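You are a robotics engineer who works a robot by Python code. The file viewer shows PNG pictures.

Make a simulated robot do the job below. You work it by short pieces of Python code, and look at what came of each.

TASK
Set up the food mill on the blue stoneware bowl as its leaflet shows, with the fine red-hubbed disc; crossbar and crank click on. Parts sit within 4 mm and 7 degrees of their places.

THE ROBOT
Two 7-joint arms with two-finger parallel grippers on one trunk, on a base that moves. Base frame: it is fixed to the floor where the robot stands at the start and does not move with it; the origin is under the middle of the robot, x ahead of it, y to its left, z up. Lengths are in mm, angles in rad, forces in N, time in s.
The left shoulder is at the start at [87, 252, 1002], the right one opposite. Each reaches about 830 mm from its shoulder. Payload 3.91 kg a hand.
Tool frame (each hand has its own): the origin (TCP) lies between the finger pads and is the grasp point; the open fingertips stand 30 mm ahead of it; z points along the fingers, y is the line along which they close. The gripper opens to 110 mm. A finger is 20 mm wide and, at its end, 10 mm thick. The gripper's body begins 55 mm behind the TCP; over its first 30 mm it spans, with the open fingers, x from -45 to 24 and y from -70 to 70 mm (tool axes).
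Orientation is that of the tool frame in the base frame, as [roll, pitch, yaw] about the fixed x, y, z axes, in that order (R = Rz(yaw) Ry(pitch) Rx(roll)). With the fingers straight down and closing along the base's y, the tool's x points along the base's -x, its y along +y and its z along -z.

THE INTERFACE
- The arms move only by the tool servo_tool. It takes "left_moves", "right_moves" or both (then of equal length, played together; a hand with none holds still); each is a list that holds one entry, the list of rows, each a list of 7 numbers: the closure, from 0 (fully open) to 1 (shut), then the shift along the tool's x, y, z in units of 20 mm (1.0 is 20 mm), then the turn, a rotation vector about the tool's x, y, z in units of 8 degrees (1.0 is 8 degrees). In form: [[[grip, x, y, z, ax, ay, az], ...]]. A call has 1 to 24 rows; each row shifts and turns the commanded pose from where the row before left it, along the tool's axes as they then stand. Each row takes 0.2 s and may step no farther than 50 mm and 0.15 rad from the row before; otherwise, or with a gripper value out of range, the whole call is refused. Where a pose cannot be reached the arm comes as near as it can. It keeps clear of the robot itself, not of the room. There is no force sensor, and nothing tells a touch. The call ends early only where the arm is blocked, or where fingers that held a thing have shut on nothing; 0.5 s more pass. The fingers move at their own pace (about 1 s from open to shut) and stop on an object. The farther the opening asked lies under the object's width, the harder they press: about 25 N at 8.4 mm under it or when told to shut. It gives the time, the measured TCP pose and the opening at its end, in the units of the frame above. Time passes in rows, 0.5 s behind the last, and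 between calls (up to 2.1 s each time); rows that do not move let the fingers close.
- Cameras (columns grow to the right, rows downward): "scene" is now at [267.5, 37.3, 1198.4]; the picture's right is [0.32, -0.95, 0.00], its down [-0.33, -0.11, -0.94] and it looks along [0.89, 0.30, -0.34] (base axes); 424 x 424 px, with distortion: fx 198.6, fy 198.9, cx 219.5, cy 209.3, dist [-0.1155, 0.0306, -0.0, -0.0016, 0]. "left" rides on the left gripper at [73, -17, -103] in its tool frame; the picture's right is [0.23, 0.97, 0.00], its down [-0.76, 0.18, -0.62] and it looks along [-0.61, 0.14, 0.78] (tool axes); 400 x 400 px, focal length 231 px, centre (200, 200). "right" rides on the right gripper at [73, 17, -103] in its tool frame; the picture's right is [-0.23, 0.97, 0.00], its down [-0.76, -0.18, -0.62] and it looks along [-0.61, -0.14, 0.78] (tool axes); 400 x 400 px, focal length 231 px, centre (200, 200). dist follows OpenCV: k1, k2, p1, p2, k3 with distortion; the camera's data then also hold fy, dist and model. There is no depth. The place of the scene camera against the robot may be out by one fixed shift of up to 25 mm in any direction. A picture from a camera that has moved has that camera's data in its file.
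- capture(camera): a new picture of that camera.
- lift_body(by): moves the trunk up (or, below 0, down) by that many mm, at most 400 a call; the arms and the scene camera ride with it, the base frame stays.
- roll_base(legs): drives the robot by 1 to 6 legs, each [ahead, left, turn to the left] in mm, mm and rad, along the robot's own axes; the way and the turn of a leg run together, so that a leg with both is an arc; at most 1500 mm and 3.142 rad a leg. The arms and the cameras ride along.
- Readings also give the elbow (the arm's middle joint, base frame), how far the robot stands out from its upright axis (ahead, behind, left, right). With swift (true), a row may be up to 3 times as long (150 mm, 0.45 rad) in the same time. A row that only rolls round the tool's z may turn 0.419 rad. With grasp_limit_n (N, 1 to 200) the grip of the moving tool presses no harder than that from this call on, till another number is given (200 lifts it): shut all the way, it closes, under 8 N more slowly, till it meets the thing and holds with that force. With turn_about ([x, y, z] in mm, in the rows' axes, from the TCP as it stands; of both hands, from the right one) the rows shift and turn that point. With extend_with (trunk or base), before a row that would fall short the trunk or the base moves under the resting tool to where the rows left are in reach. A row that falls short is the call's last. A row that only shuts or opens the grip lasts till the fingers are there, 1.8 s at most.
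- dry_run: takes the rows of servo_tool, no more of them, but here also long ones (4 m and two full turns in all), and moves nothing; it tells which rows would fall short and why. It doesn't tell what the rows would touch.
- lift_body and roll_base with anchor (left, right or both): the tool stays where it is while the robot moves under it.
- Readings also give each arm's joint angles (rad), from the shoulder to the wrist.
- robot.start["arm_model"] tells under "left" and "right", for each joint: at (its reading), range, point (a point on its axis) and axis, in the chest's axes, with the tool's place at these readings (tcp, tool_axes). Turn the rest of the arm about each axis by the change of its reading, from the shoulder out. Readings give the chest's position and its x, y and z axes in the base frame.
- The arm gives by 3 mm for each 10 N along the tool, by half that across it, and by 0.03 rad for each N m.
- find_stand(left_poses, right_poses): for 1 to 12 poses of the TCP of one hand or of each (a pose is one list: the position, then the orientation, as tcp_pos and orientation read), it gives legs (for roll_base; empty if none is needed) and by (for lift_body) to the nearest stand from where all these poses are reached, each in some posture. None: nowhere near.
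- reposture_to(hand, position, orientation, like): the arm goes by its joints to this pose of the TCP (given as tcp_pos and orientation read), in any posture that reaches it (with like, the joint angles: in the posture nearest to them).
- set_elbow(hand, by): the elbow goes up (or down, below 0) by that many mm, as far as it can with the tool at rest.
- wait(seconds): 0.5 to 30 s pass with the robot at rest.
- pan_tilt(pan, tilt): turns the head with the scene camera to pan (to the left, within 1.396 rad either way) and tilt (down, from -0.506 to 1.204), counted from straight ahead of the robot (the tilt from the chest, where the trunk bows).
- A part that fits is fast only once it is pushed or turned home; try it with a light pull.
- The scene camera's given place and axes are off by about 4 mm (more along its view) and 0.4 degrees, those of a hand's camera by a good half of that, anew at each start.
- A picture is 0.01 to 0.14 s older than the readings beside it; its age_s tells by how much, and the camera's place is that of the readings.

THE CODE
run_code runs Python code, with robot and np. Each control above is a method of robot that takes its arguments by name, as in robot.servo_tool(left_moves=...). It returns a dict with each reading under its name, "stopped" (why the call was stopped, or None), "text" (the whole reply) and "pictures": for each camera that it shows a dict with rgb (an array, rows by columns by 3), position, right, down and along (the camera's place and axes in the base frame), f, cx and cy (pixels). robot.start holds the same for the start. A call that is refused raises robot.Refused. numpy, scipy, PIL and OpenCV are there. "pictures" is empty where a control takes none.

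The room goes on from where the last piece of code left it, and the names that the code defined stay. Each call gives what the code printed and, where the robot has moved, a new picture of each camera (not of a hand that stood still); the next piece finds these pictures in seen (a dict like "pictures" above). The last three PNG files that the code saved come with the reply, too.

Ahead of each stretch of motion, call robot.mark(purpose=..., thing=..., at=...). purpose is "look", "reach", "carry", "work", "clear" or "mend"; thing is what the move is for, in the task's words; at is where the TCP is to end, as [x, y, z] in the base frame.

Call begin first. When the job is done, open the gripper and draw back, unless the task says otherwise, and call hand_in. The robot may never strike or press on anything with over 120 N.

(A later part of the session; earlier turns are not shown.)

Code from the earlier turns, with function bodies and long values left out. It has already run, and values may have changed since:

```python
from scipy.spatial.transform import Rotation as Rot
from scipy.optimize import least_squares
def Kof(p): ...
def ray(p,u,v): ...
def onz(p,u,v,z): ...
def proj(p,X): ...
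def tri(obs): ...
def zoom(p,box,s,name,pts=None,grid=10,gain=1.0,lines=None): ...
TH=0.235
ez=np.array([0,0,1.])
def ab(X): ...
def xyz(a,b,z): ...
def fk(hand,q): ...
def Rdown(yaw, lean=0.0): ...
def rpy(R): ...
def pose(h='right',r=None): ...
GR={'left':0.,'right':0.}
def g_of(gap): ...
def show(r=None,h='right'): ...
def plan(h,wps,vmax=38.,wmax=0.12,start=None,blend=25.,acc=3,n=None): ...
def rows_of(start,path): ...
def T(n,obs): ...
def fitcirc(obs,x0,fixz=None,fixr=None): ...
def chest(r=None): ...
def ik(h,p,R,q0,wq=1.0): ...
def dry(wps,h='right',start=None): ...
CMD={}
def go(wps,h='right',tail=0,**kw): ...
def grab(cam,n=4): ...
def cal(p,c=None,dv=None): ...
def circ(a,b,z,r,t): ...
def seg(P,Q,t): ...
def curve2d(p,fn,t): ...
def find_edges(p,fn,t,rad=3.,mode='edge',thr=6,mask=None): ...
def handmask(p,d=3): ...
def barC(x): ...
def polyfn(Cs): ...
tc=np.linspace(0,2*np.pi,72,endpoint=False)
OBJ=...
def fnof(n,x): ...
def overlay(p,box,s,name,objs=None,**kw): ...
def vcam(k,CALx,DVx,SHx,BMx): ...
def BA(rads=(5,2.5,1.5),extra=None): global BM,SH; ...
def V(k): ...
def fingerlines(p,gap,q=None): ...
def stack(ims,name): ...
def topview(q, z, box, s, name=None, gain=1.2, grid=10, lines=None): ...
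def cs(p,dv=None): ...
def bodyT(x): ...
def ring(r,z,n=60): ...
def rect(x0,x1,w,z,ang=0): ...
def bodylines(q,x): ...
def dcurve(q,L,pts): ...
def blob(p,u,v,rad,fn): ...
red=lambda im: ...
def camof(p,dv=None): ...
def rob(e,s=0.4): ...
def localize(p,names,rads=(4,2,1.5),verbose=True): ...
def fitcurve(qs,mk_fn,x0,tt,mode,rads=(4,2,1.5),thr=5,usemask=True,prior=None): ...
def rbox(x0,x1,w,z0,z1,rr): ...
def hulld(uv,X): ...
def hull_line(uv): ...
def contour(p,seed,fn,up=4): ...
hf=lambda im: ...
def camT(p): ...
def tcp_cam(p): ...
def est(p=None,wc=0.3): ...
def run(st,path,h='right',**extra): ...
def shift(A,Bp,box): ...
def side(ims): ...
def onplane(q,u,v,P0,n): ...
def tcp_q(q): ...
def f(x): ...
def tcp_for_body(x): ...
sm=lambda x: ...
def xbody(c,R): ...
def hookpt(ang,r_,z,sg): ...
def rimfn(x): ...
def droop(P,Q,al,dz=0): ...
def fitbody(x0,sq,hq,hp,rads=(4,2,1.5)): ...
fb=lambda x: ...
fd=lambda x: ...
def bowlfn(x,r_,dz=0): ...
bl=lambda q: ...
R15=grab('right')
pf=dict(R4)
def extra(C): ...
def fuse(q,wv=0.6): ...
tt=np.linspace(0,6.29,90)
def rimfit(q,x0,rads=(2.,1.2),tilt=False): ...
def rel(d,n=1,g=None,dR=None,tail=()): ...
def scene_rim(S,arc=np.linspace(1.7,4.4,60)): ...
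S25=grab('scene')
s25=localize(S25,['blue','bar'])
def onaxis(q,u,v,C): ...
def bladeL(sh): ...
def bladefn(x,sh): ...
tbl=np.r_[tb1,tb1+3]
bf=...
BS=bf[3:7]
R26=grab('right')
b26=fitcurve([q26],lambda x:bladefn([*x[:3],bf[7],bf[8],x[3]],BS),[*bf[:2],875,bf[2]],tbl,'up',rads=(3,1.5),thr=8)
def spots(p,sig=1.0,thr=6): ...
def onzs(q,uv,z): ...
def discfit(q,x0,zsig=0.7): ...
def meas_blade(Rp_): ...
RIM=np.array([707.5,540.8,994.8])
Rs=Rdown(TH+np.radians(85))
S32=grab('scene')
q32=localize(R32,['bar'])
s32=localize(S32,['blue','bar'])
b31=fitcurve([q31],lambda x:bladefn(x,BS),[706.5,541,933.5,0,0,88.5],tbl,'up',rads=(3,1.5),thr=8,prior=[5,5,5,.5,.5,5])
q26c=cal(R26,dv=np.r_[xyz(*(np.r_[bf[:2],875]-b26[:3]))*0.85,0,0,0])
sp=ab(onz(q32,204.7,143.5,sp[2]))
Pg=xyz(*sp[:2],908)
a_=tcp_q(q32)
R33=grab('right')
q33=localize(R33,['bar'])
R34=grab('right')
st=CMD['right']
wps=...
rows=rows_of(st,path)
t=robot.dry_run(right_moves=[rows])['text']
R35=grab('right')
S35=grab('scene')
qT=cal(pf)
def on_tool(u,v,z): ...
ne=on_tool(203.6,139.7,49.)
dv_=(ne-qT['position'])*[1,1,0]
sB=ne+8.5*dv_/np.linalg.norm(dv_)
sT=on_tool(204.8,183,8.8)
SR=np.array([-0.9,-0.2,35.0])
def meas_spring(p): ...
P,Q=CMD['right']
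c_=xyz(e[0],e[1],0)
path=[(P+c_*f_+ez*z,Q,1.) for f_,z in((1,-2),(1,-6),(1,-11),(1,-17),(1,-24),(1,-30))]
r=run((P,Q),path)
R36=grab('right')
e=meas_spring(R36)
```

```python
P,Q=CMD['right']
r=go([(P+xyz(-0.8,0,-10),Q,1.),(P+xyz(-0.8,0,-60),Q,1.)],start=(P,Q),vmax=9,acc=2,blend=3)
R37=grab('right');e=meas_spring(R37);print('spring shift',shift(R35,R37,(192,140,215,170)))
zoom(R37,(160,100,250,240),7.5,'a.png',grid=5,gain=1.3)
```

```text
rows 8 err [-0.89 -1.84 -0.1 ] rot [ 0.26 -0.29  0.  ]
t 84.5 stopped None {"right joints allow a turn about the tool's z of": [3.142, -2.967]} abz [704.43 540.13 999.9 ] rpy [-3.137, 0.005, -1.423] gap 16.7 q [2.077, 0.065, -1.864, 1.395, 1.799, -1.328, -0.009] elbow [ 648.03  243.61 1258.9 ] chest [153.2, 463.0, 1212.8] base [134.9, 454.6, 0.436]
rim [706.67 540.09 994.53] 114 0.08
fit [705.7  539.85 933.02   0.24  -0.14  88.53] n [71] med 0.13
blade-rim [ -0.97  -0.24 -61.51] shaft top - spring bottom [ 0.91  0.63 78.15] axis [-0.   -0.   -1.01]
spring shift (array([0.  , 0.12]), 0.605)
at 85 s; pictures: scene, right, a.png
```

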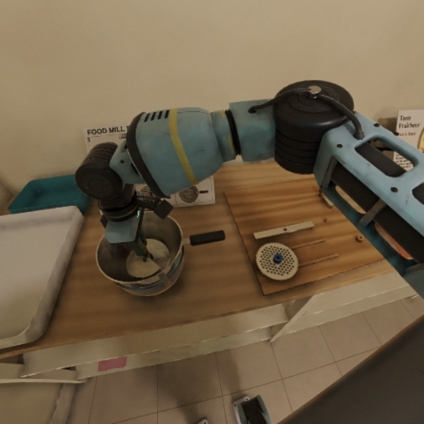

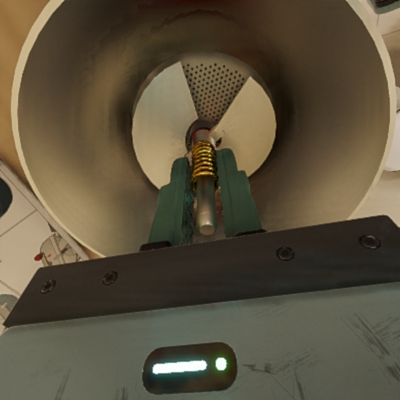

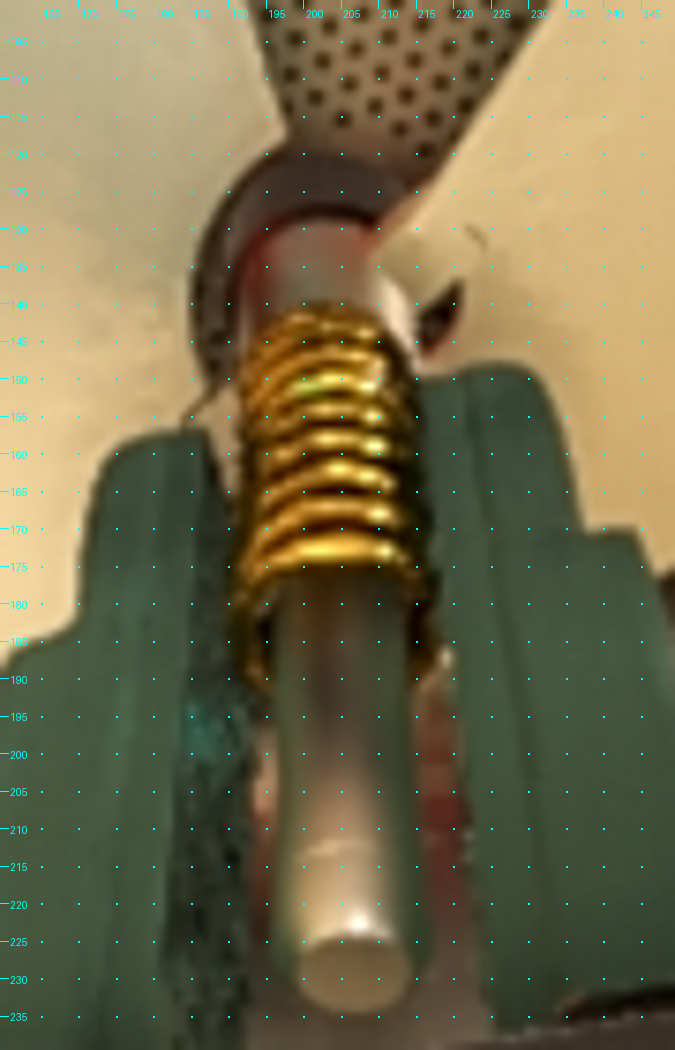

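```python
robot.mark(purpose="clear",thing="spring",at=xyz(706,541,1085).tolist())
P,Q=CMD['right'];GR['right']=g_of(44)
path=[(P,Q,g_of(44))]+plan('right',[(P+xyz(0.8,0,85),Q,g_of(52))],start=(P,Q),vmax=29,acc=2)[1]
r=run((P,Q),path)
R38=grab('right')
BR=OBJ['bar'].copy();Rc=Rdown(TH+np.pi/2+BR[3]/100)
robot.mark(purpose="reach",thing="crossbar",at=xyz(*BR[:2],895).tolist())
r=go([(xyz(714,470,1090),Rs,None),(xyz(745,230,1035),Rc,None),(xyz(755,138,985),Rc,g_of(64)),(xyz(*BR[:2],945),Rc,g_of(64))],start=CMD['right'],vmax=42,blend=30,acc=4)
R39=grab('right');S39=grab('scene');q39=localize(R39,['bar','blue']);s39=localize(S39,['blue'])
q38=cal(R38);m38=rimfit(q38,RIM,rads=(3,2,1.2))
b38=fitcurve([q38],lambda x:bladefn(x,BS),[706.5,541,933.5,0,0,88.5],tbl,'up',rads=(3,1.5),thr=8,prior=[5,5,5,.5,.5,5]);print('blade-rim',b38[:3]-m38)
overlay(q39,(60,0,360,240),4.4,'a.png',objs={k:OBJ[k] for k in('blue','bar')},grid=20)
side([zoom(R38,(175,90,235,165),10,'b.png',grid=5,pts=proj(q38,[xyz(*(m38+SR))]),gain=1.3),zoom(S39,(115,220,175,280),11,'b.png',grid=5,gain=1.6,pts=proj(s32,[xyz(*b31[:2],b31[2]+z) for z in(96,57,16)]))]).save('b.png')
```

```text
rows 5 err [-1.34 -2.13 -1.1 ] rot [ 0.21 -0.28  0.  ]
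t 86.2 stopped None {"right joints allow a turn about the tool's z of": [3.316, -2.967]} abz [ 704.77  539.84 1083.9 ] rpy [-3.137, 0.004, -1.423] gap 50.8 q [2.201, 0.073, -1.782, 1.367, 1.906, -1.454, -0.044] elbow [ 638.11  239.09 1298.8 ] chest [153.0, 463.0, 1213.2] base [134.9, 454.6, 0.436]
rows 15 err [-0.11 -0.11 -0.8 ] rot [-0.    0.03  0.12]
t 89.7 stopped None {"right joints allow a turn about the tool's z of": [3.665, -2.269]} abz [755.73 131.24 944.2 ] rpy [3.141, 0.0, -1.304] gap 64.9 q [2.059, 1.126, -1.997, 1.827, 1.569, -1.281, -0.717] elbow [ 545.76  -76.17 1220.7 ] chest [152.9, 463.0, 1213.3] base [134.9, 454.6, 0.436]
dv [-0.48 -0.13  0.34  0.52  0.31  0.77] n 65 med 0.22
dv [ 0.21 -0.29  0.19 -1.37 -1.33 -0.42] n 72 med 0.06
rim [706.88 541.32 994.1 ] 195 0.08
fit [705.9  541.06 933.17   0.09   0.2   88.39] n [97] med 0.12
blade-rim [ -0.98  -0.27 -60.93]
at 90 s; pictures: scene, right, a.png, b.png
```

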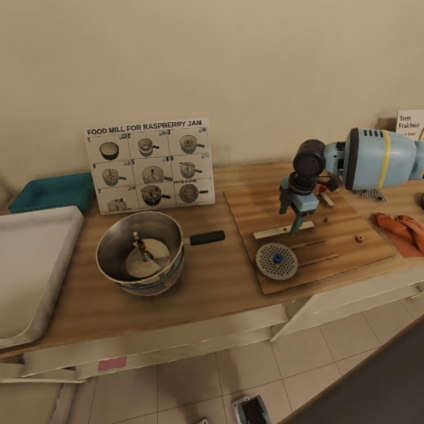

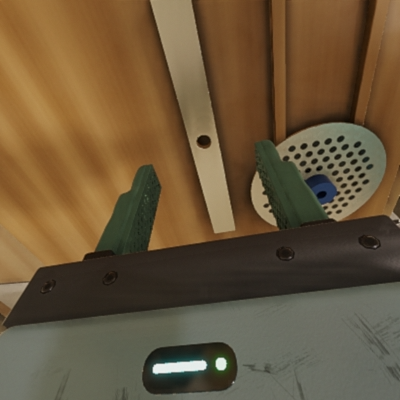

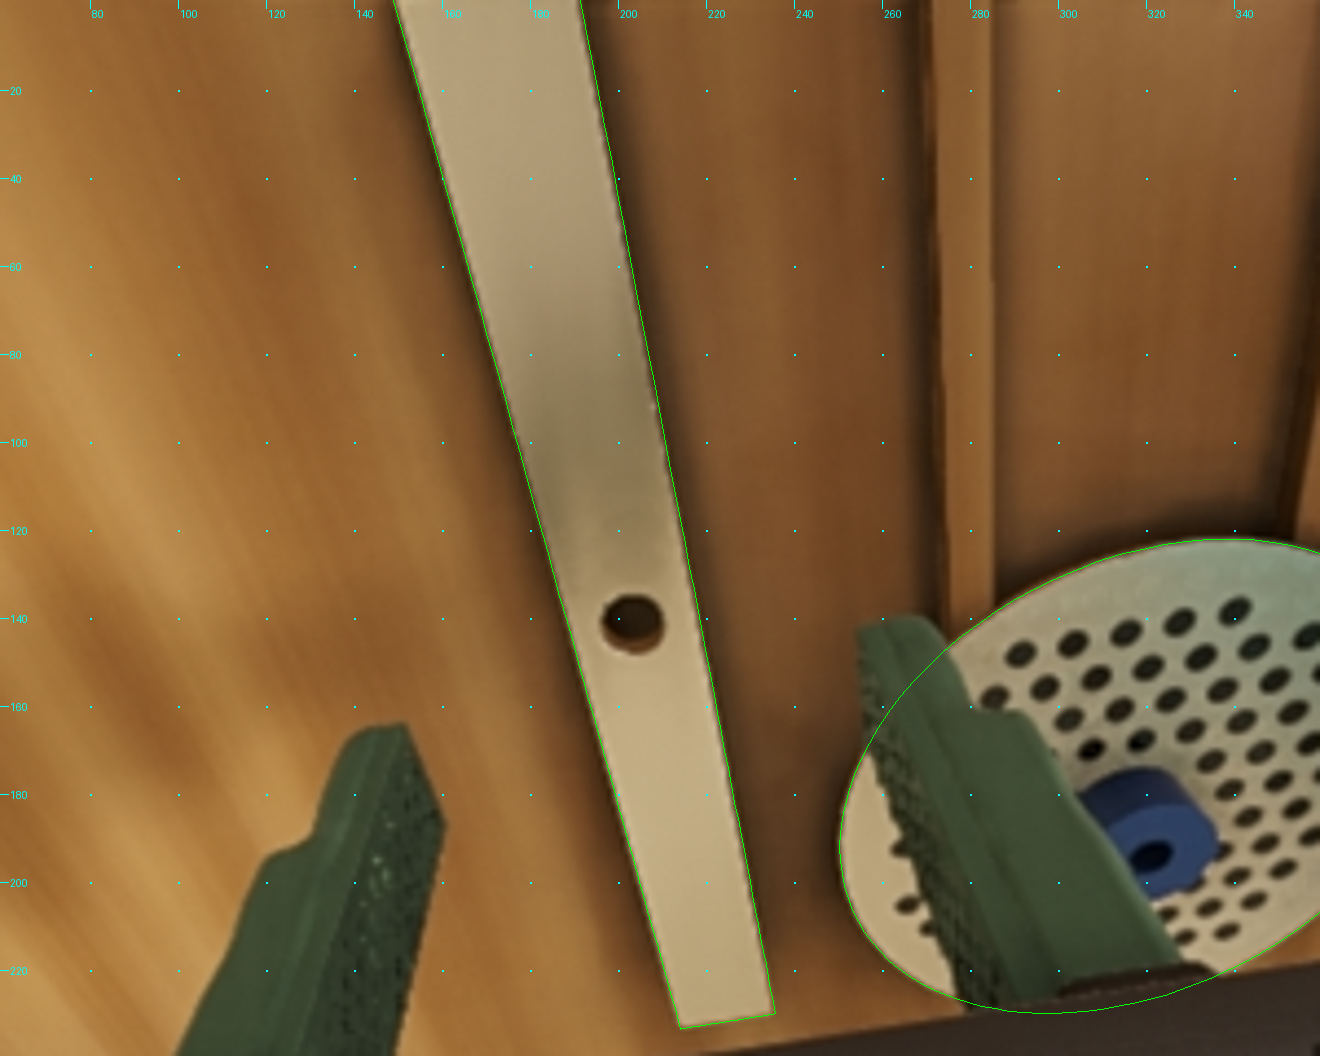

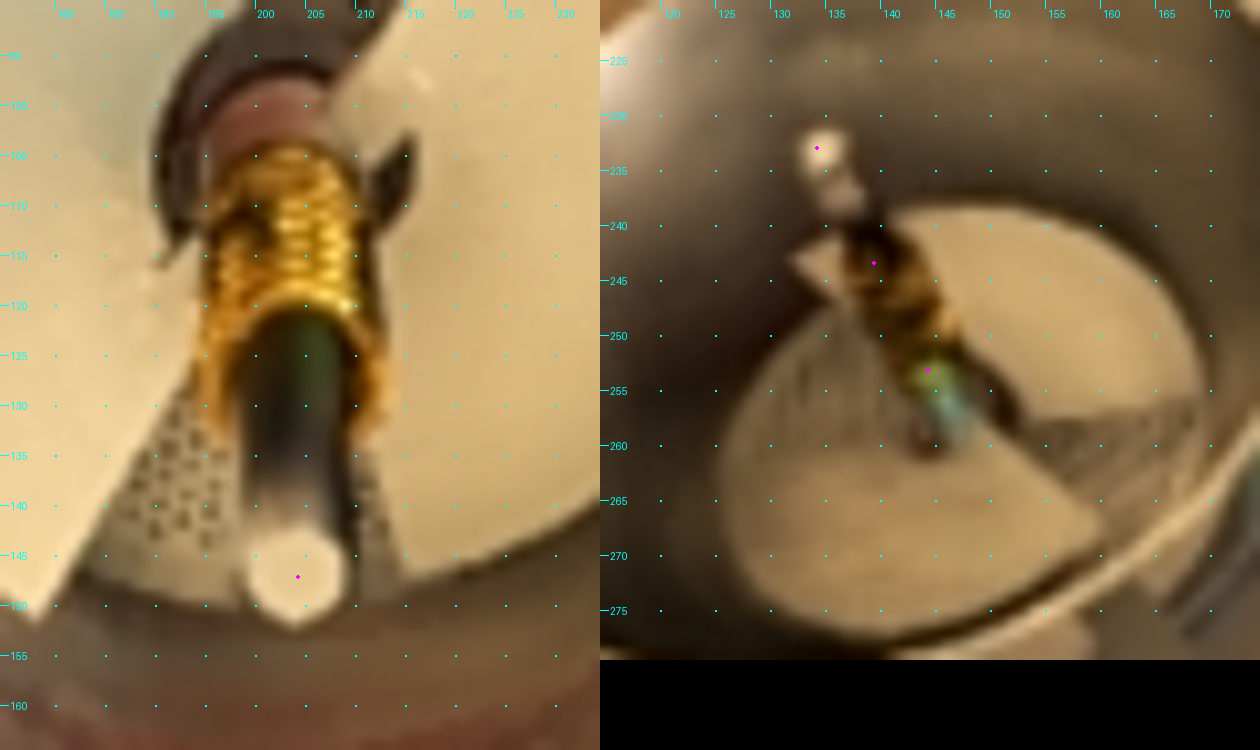

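```python
h39=fitcurve([q39],lambda x:(lambda t:circ(x[0],x[1],BR[2],x[2],t)),[*BR[:2],5.5],tc,'dn',rads=(2,1.5))
Pg=xyz(*BR[:2],895.5)
r=go([(Pg+ez*20,Rc,g_of(58)),(Pg,Rc,g_of(48))],start=CMD['right'],vmax=14,acc=2,blend=8)
R40=grab('right');q40=localize(R40,['bar','blue']);P,Q=tcp_q(q40)
h40=fitcurve([q40],lambda x:(lambda t:circ(x[0],x[1],BR[2],x[2],t)),[*BR[:2],5.5],tc,'dn',rads=(3,1.5));e=Q.T@(xyz(*h40[:2],BR[2])-P);print('hole in tool',e,Q.T@ez)
assert np.abs(e[:2]).max()<2.5 and 5<h40[2]<6.5
r=run(CMD['right'],[(*CMD['right'],1.)])
R41=grab('right');q41=localize(R41,['bar','blue']);P,Q=tcp_q(q41)
h41=fitcurve([q41],lambda x:(lambda t:circ(x[0],x[1],BR[2],x[2],t)),[*BR[:2],5.5],tc,'dn',rads=(3,1.5));hH=Q.T@(xyz(*h41[:2],BR[2])-P);hRH=Q.T@Rot.from_euler('z',TH+np.pi/2+BR[3]/100).as_matrix();print('hole in tool',hH,hRH*100)
side([overlay(q41,(120,0,300,240),4,'a.png',objs={k:OBJ[k] for k in('bar',)},grid=20),zoom(R41,(185,155,225,195),15,'a.png',grid=5,gain=1.3,lines=[proj(q41,circ(*h41[:2],BR[2],h41[2],tt))])]).save('a.png')
```

```text
fit [756.01 131.22   5.67] n [72] med 0.13
rows 5 err [-0.61 -0.5   0.4 ] rot [-0.    0.15  0.12]
t 91.1 stopped None {"right joints allow a turn about the tool's z of": [3.665, -2.269]} abz [755.22 130.85 895.9 ] rpy [3.139, 0.0, -1.304] gap 47.8 q [1.983, 1.089, -2.047, 1.78, 1.527, -1.169, -0.714] elbow [ 553.91  -73.08 1206.3 ] chest [153.0, 463.0, 1213.1] base [134.9, 454.6, 0.436]
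dv [-0.34 -0.37  0.31 -0.36  0.11  1.35] n 30 med 0.3
fit [756.18 130.96   5.76] n [72] med 0.13
hole in tool [ 0.25  0.65 19.42] [-0.  0. -1.]
rows 1 err [-0.83 -0.55  0.3 ] rot [-0.    0.15  0.12]
t 91.8 stopped None {"right joints allow a turn about the tool's z of": [3.665, -2.269]} abz [755.01 130.8  895.8 ] rpy [3.139, 0.0, -1.304] gap 21.9 q [1.983, 1.089, -2.047, 1.78, 1.527, -1.169, -0.714] elbow [ 553.91  -73.08 1206.3 ] chest [153.0, 463.0, 1213.1] base [134.9, 454.6, 0.436]
dv [-0.33 -0.3   0.33 -0.13  0.2   1.58] n 26 med 0.24
fit [756.3  131.2    5.78] n [72] med 0.17
hole in tool [ 0.16  0.32 19.35] [[-100.     -0.17   -0.14]
 [  -0.17  100.      0.17]
 [   0.14    0.17 -100.  ]]
at 92 s; pictures: scene, right, a.png
```

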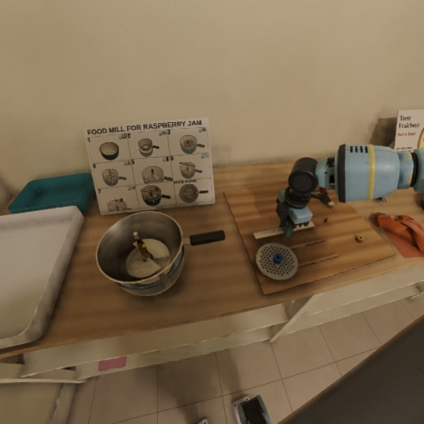

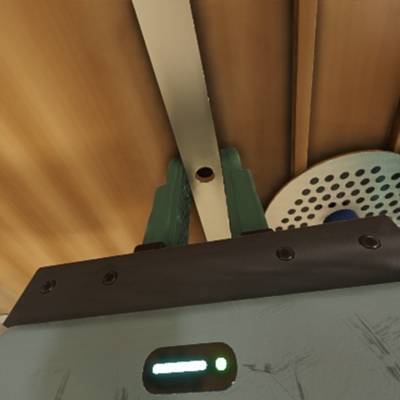

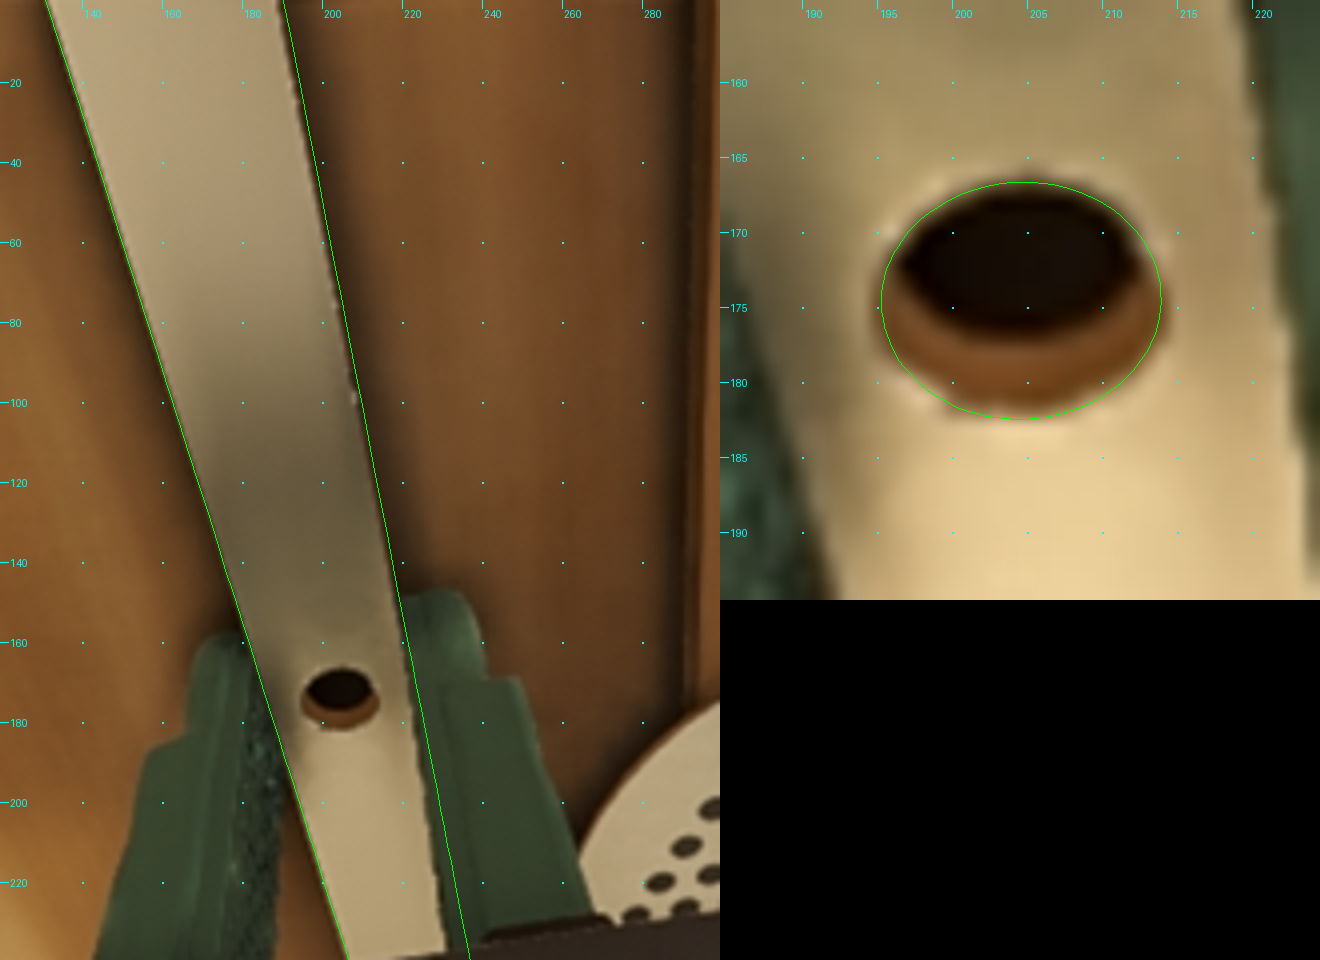

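```python
X=contour(S39,(205,237),lambda im:im.mean(2)<55)
def f(x):
    c,R=bodyT([707.8,540,994.4,0,0,x[0]]);return rob(hulld(proj(s39,c+rbox(114,200,12.5,-34,-17,4.)@R.T),X),0.7)
hd=least_squares(f,[268.5],diff_step=1e-4).x[0];print('handle heading',hd);assert abs(hd-268.5)<1.5
Rx=Rot.from_rotvec(xyz(-np.radians(0.15),np.radians(0.25),0)).as_matrix()@Rdown(TH+np.radians(hd-180))
robot.mark(purpose="carry",thing="crossbar",at=xyz(706.6,541,1020).tolist())
st=CMD['right']
wps=[(st[0]+ez*45,Rc,1.),(xyz(750,175,1030),Rc,1.),(xyz(733,320,1104),Rx,1.),(xyz(708.5,528,1104),Rx,1.),(xyz(707.2,541.8,1088),Rx,1.),(xyz(707.2,541.8,1064),Rx,1.)]
_,path=plan('right',wps,start=st,vmax=38,blend=25,acc=5);path=path+[path[-1]]
rows=rows_of(st,path);t=robot.dry_run(right_moves=[rows])['text'];print(t,len(rows));assert 'every row' in t
print(np.array([ab(p[0]) for p in path]).round(0).tolist())
r=run(st,path)
def meas_bar(p):
    q=cal(p);m=rimfit(q,RIM,rads=(3,2,1.2));P,Q=tcp_q(q);c0=ab(P+Q@hH);Rb_=Q@hRH;xb_=xbody(P+Q@hH,Rb_)
    h=fitcurve([q],lambda x:(lambda t:circ(x[0],x[1],c0[2],5.78,t)),c0[:2],tc,'edge',rads=(1.5,1.))
    def edges(x):
        c,R=bodyT([x[0],c0[1],c0[2],x[1],xb_[4],x[2]]);return polyfn([c+R@v for v in([60,-11.15,0],[60,11.15,0],[-100,11.15,0],[-100,-11.15,0])])
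    ed=fitcurve([q],edges,[c0[0],xb_[3],xb_[5]],np.r_[np.linspace(1.45,1.95,40),np.linspace(3.05,3.55,40)],'edge',rads=(2,1.2),thr=5)
    print('bar',xb_,'hole change',h-c0[:2],'rim - bar top centre',m-c0,'shaft - hole',(m+SR-c0));return m-c0
R42=grab('right');S42=grab('scene');e=meas_bar(R42)
side([zoom(R42,(120,0,300,240),4,'a.png',grid=20,gain=1.2),zoom(R42,(185,140,225,195),15,'a.png',grid=5,gain=1.3)]).save('a.png')
zoom(S42,(70,190,220,300),8,'b.png',gain=1.5)
```

```text
handle heading 270.2259616239229
Traceback (most recent call last):
  File "code62", line 5, in <module>
    hd=least_squares(f,[268.5],diff_step=1e-4).x[0];print('handle heading',hd);assert abs(hd-268.5)<1.5
                                                                                      ^^^^^^^^^^^^^^^^^
AssertionError
at 92 s; pictures: none, as the robot has not moved
```

```python
ims=[]
for h_ in(268.5,270.2):
    c,R=bodyT([707.8,540,994.4,0,0,h_]);ims.append(zoom(S39,(170,222,235,252),14,'a.png',grid=5,gain=1.6,pts=X,lines=[hull_line(proj(s39,c+rbox(114,200,12.5,-34,-17,4.)@R.T))]))
stack(ims,'a.png')
for S,s in((S25,s25),(S32,s32)):
    X2=contour(S,(205,237),lambda im:im.mean(2)<55)
    def f(x):
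        c,R=bodyT([707.8,540,994.4,0,0,x[0]]);return rob(hulld(proj(s,c+rbox(114,200,12.5,-34,-17,4.)@R.T),X2),0.7)
    print(least_squares(f,[268.5],diff_step=1e-4).x)
print(np.degrees(np.arctan2(*ab(R15['tcp'][1][:,1])[1::-1])))
```

```text
[270.21]
[270.17]
-178.99814125338204
at 92 s; pictures: a.png
```

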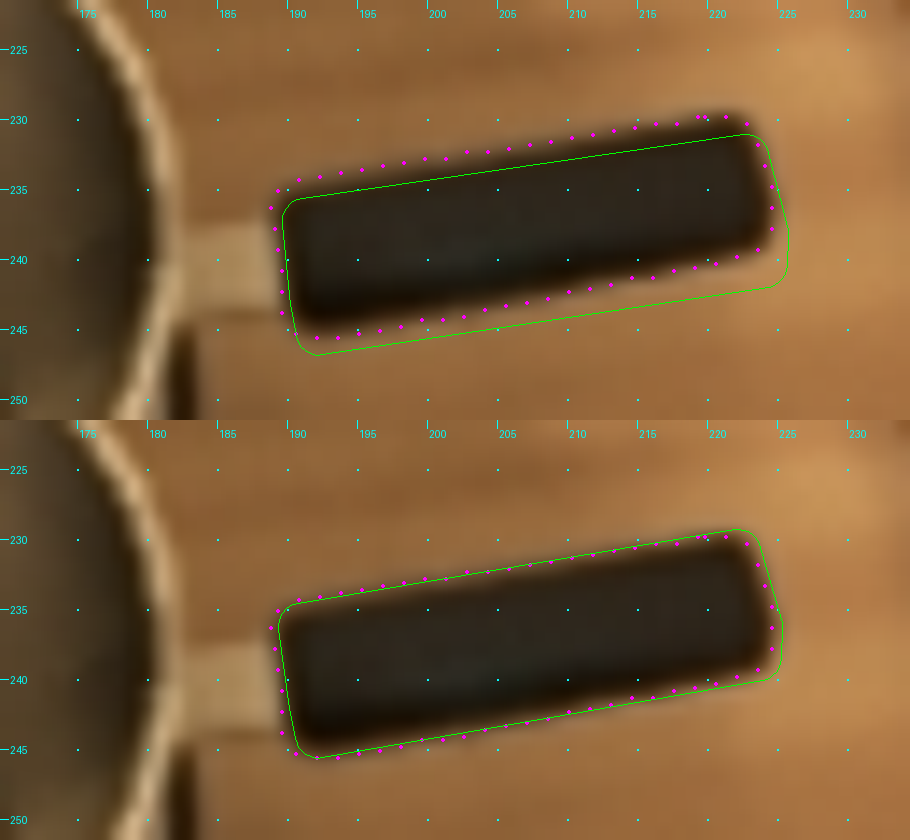

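```python
hd=270.3
Rx=Rot.from_rotvec(xyz(-np.radians(0.15),np.radians(0.25),0)).as_matrix()@Rdown(TH+np.radians(hd-180))
robot.mark(purpose="carry",thing="crossbar",at=xyz(706.6,541,1020).tolist())
st=CMD['right']
wps=[(st[0]+ez*45,Rc,1.),(xyz(750,175,1030),Rc,1.),(xyz(733,320,1104),Rx,1.),(xyz(708.5,528,1104),Rx,1.),(xyz(707.2,541.8,1088),Rx,1.),(xyz(707.2,541.8,1064),Rx,1.)]
_,path=plan('right',wps,start=st,vmax=38,blend=25,acc=5);path=path+[path[-1]]
rows=rows_of(st,path);t=robot.dry_run(right_moves=[rows])['text'];print(t,len(rows));assert 'every row' in t
print(np.array([ab(p[0]) for p in path]).round(0).tolist())
r=run(st,path)
def meas_bar(p):
    q=cal(p);m=rimfit(q,RIM,rads=(3,2,1.2));P,Q=tcp_q(q);c0=ab(P+Q@hH);Rb_=Q@hRH;xb_=xbody(P+Q@hH,Rb_)
    h=fitcurve([q],lambda x:(lambda t:circ(x[0],x[1],c0[2],5.78,t)),c0[:2],tc,'edge',rads=(1.5,1.))
    def edges(x):
        c,R=bodyT([x[0],c0[1],c0[2],x[1],xb_[4],x[2]]);return polyfn([c+R@v for v in([60,-11.15,0],[60,11.15,0],[-100,11.15,0],[-100,-11.15,0])])
    ed=fitcurve([q],edges,[c0[0],xb_[3],xb_[5]],np.r_[np.linspace(1.45,1.95,40),np.linspace(3.05,3.55,40)],'edge',rads=(2,1.2),thr=5)
    print('bar',xb_,'hole change',h-c0[:2],'rim - bar top centre',m-c0,'shaft - hole',(m+SR-c0));return m-c0
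R42=grab('right');S42=grab('scene');e=meas_bar(R42)
side([zoom(R42,(120,0,300,240),4,'a.png',grid=20,gain=1.2),zoom(R42,(185,140,225,195),15,'a.png',grid=5,gain=1.3)]).save('a.png')
zoom(S42,(70,190,220,300),8,'b.png',gain=1.5)
```

```text
every row is in reach 20
[[756.0, 131.0, 903.0], [756.0, 131.0, 918.0], [755.0, 134.0, 940.0], [754.0, 145.0, 967.0], [752.0, 161.0, 1001.0], [749.0, 182.0, 1030.0], [746.0, 213.0, 1049.0], [742.0, 246.0, 1066.0], [738.0, 280.0, 1083.0], [734.0, 313.0, 1099.0], [730.0, 349.0, 1104.0], [725.0, 386.0, 1104.0], [721.0, 424.0, 1104.0], [716.0, 461.0, 1104.0], [712.0, 498.0, 1104.0], [709.0, 525.0, 1099.0], [708.0, 538.0, 1085.0], [707.0, 542.0, 1072.0], [707.0, 542.0, 1064.0], [707.0, 542.0, 1064.0]]
rows 20 err [ 0.2  -0.43  0.6 ] rot [-0.02  0.18 -0.2 ]
t 96.2 stopped None {"right joints allow a turn about the tool's z of": [3.316, -2.793]} abz [ 707.4   541.37 1064.6 ] rpy [3.134, -0.003, -1.334] gap 21.9 q [2.175, 0.065, -1.812, 1.36, 1.901, -1.424, -0.14] elbow [ 637.35  244.52 1292.  ] chest [153.0, 463.0, 1213.2] base [134.9, 454.6, 0.436]
rim [707.29 540.92 994.49] 178 0.08
fit [708.22 541.87] n [72] med 0.24
fit [707.88   0.9   90.47] n [64] med 0.17
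bar [ 708.25  542.02 1045.73   -0.25    0.39   90.13] hole change [-0.03 -0.15] rim - bar top centre [ -0.96  -1.11 -51.24] shaft - hole [ -1.86  -1.31 -16.24]
at 96 s; pictures: scene, right, a.png, b.png
```

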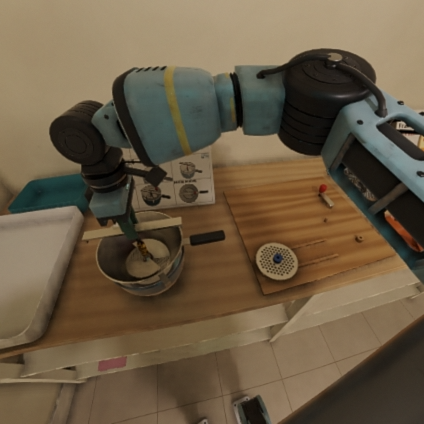

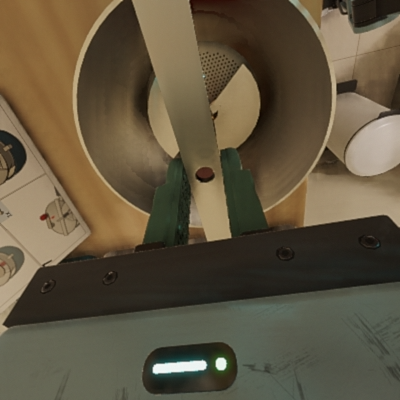

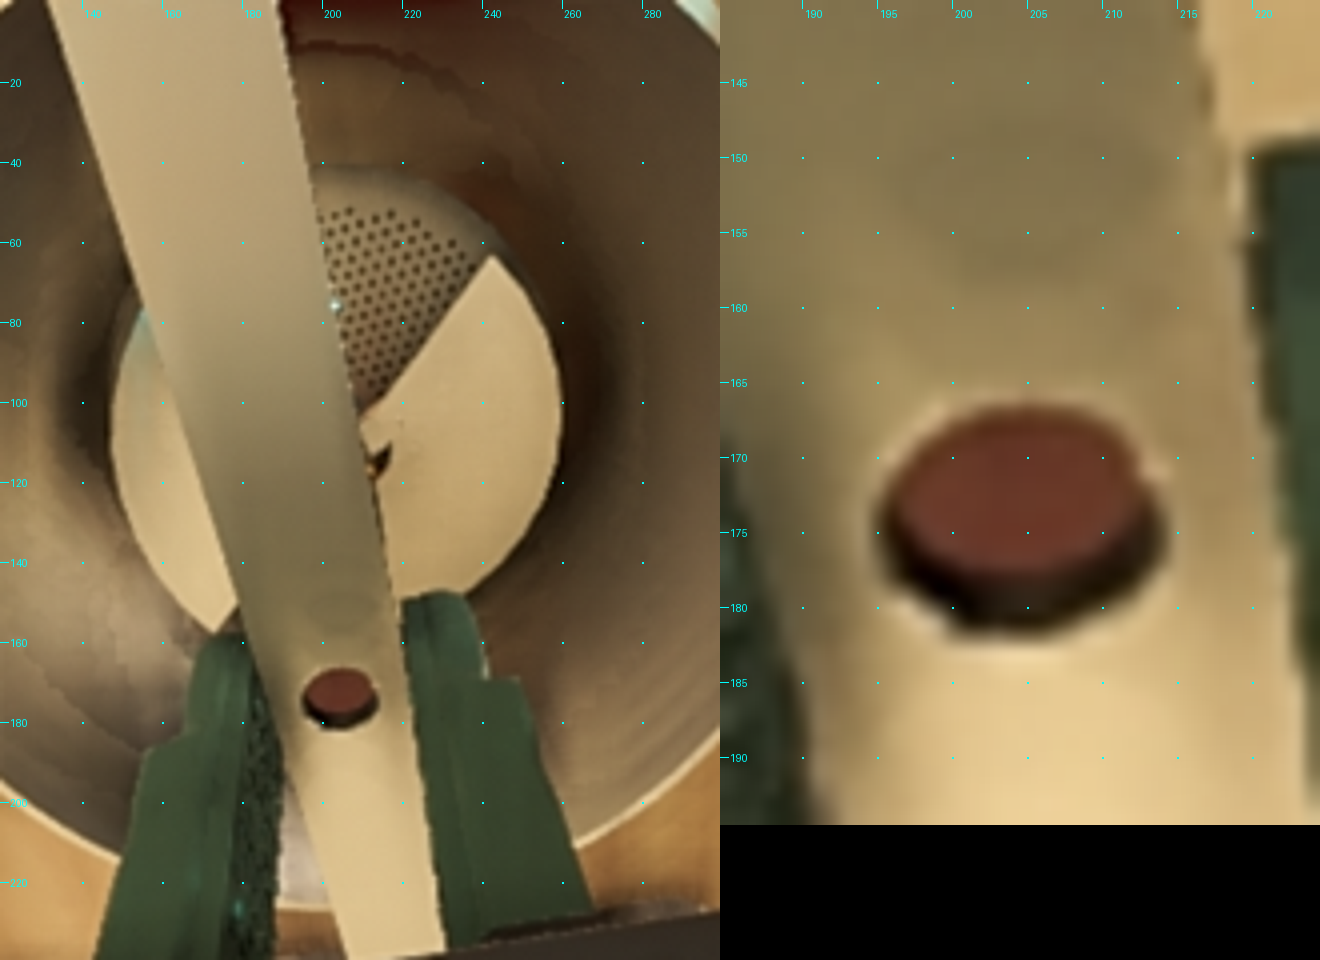

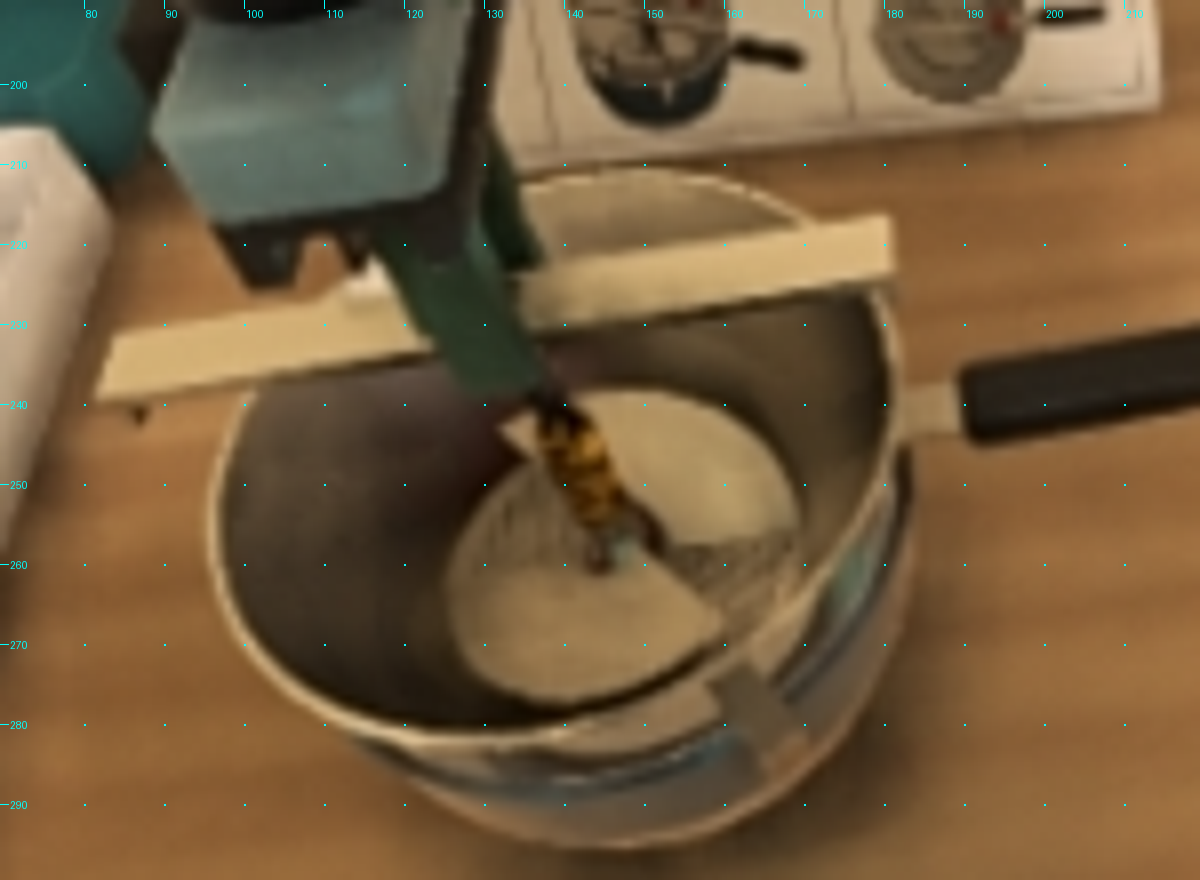

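```python
r=rel((-2.0,-1.2,-7.5),n=2)
R43=grab('right');e=meas_bar(R43);es=e+SR
if np.hypot(*es[:2])<1.1:
    r=rel((es[0]*0.6,es[1]*0.6,-19),n=4)
    R44=grab('right');e=meas_bar(R44)
    side([zoom(R44,(120,0,300,240),4,'a.png',grid=20,gain=1.2),zoom(R44,(185,150,225,205),15,'a.png',grid=5,gain=1.3)]).save('a.png')
```

```text
rows 2 err [ 0.05 -0.88  1.2 ] rot [-0.02  0.24 -0.2 ]
t 97.1 stopped None {"right joints allow a turn about the tool's z of": [3.316, -2.793]} abz [ 705.25  539.72 1057.7 ] rpy [3.133, -0.003, -1.334] gap 21.9 q [2.164, 0.07, -1.817, 1.375, 1.888, -1.414, -0.129] elbow [ 640.5   240.06 1287.5 ] chest [153.0, 463.0, 1213.2] base [134.9, 454.6, 0.436]
rim [707.69 541.13 993.35] 182 0.08
fit [706.85 540.66] n [72] med 0.19
fit [706.65   0.95  90.34] n [65] med 0.18
bar [ 706.9   540.76 1036.94   -0.33    0.36   90.08] hole change [-0.05 -0.1 ] rim - bar top centre [  0.79   0.37 -43.59] shaft - hole [-0.11  0.17 -8.59]
rows 4 err [ 0.22 -1.    0.5 ] rot [-0.14  0.24 -0.2 ]
t 98.2 stopped None {"right joints allow a turn about the tool's z of": [3.316, -2.793]} abz [ 705.35  539.7  1038.  ] rpy [3.133, -0.005, -1.334] gap 21.9 q [2.133, 0.068, -1.829, 1.382, 1.861, -1.388, -0.119] elbow [ 643.35  243.8  1274.1 ] chest [153.1, 463.0, 1213.1] base [134.9, 454.6, 0.436]
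rim [706.14 541.07 994.74] 167 0.07
fit [704.89 540.52] n [46] med 0.45
fit [704.54   0.96  90.4 ] n [65] med 0.17
bar [ 704.85  541.04 1018.66   -0.22    0.4    90.09] hole change [ 0.04 -0.52] rim - bar top centre [  1.29   0.03 -23.92] shaft - hole [ 0.39 -0.17 11.08]
at 98 s; pictures: scene, right, a.png
```

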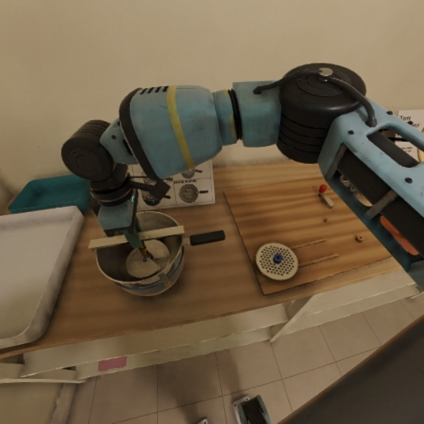

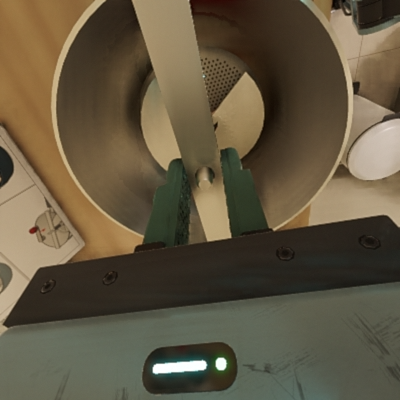

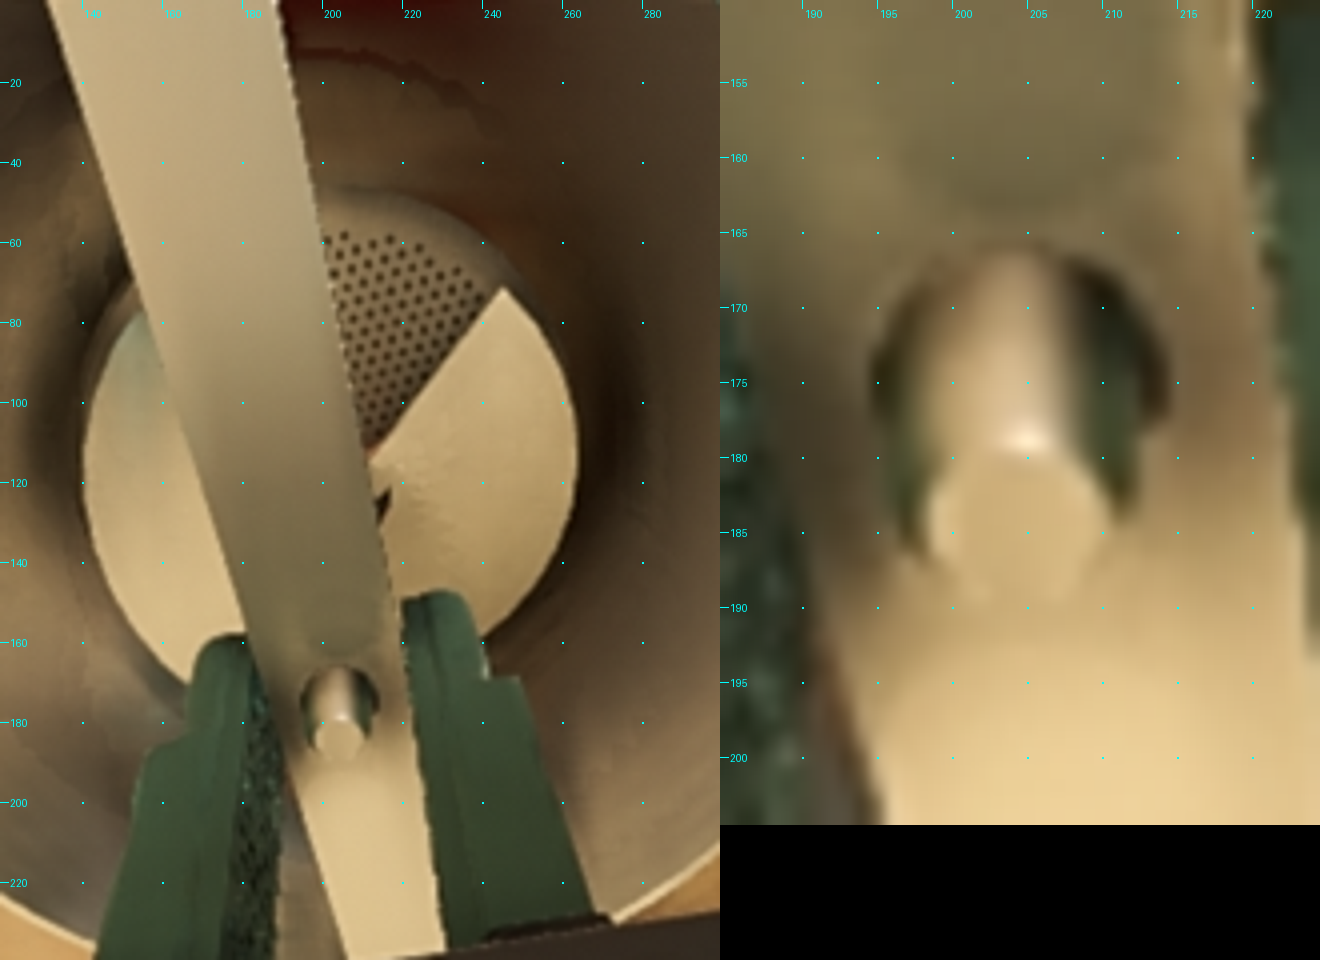

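```python
robot.mark(purpose="work",thing="crossbar",at=xyz(706.6,541,1019).tolist())
r=rel((1.1,0.0,-19.5),n=5)
R45=grab('right');S45=grab('scene');e=meas_bar(R45);scene_rim(S45,np.linspace(2.0,4.4,60))
side([zoom(R45,(120,0,300,240),4,'a.png',grid=20,gain=1.2),zoom(R45,(185,155,225,215),15,'a.png',grid=5,gain=1.3)]).save('a.png')
zoom(S45,(80,200,230,305),8,'b.png',gain=1.5,lines=[proj(s39,polyfn(barC([707.8,540,1000.4,0.5,208.4,22.5]))(np.linspace(0,3.999,50)))])
```

```text
rows 5 err [-0.15 -1.38  3.3 ] rot [ 0.21 -0.04 -0.2 ]
t 99.6 stopped None {"right joints allow a turn about the tool's z of": [3.316, -2.793]} abz [ 706.08  539.32 1021.3 ] rpy [3.138, 0.001, -1.334] gap 21.9 q [2.103, 0.068, -1.843, 1.386, 1.829, -1.361, -0.113] elbow [ 644.85  244.47 1267.6 ] chest [153.0, 462.8, 1213.2] base [134.9, 454.6, 0.436]
rim [707.92 540.58 994.5 ] 140 0.07
fit [707.83 539.89] n [47] med 0.24
fit [707.6    1.09  90.33] n [65] med 0.17
bar [ 707.88  540.31 1001.39   -0.1     0.09   90.06] hole change [-0.05 -0.41] rim - bar top centre [ 0.04  0.28 -6.9 ] shaft - hole [-0.86  0.08 28.1 ]
fit [707.94 539.76] n [59] med 0.08
at 100 s; pictures: scene, right, a.png, b.png
```

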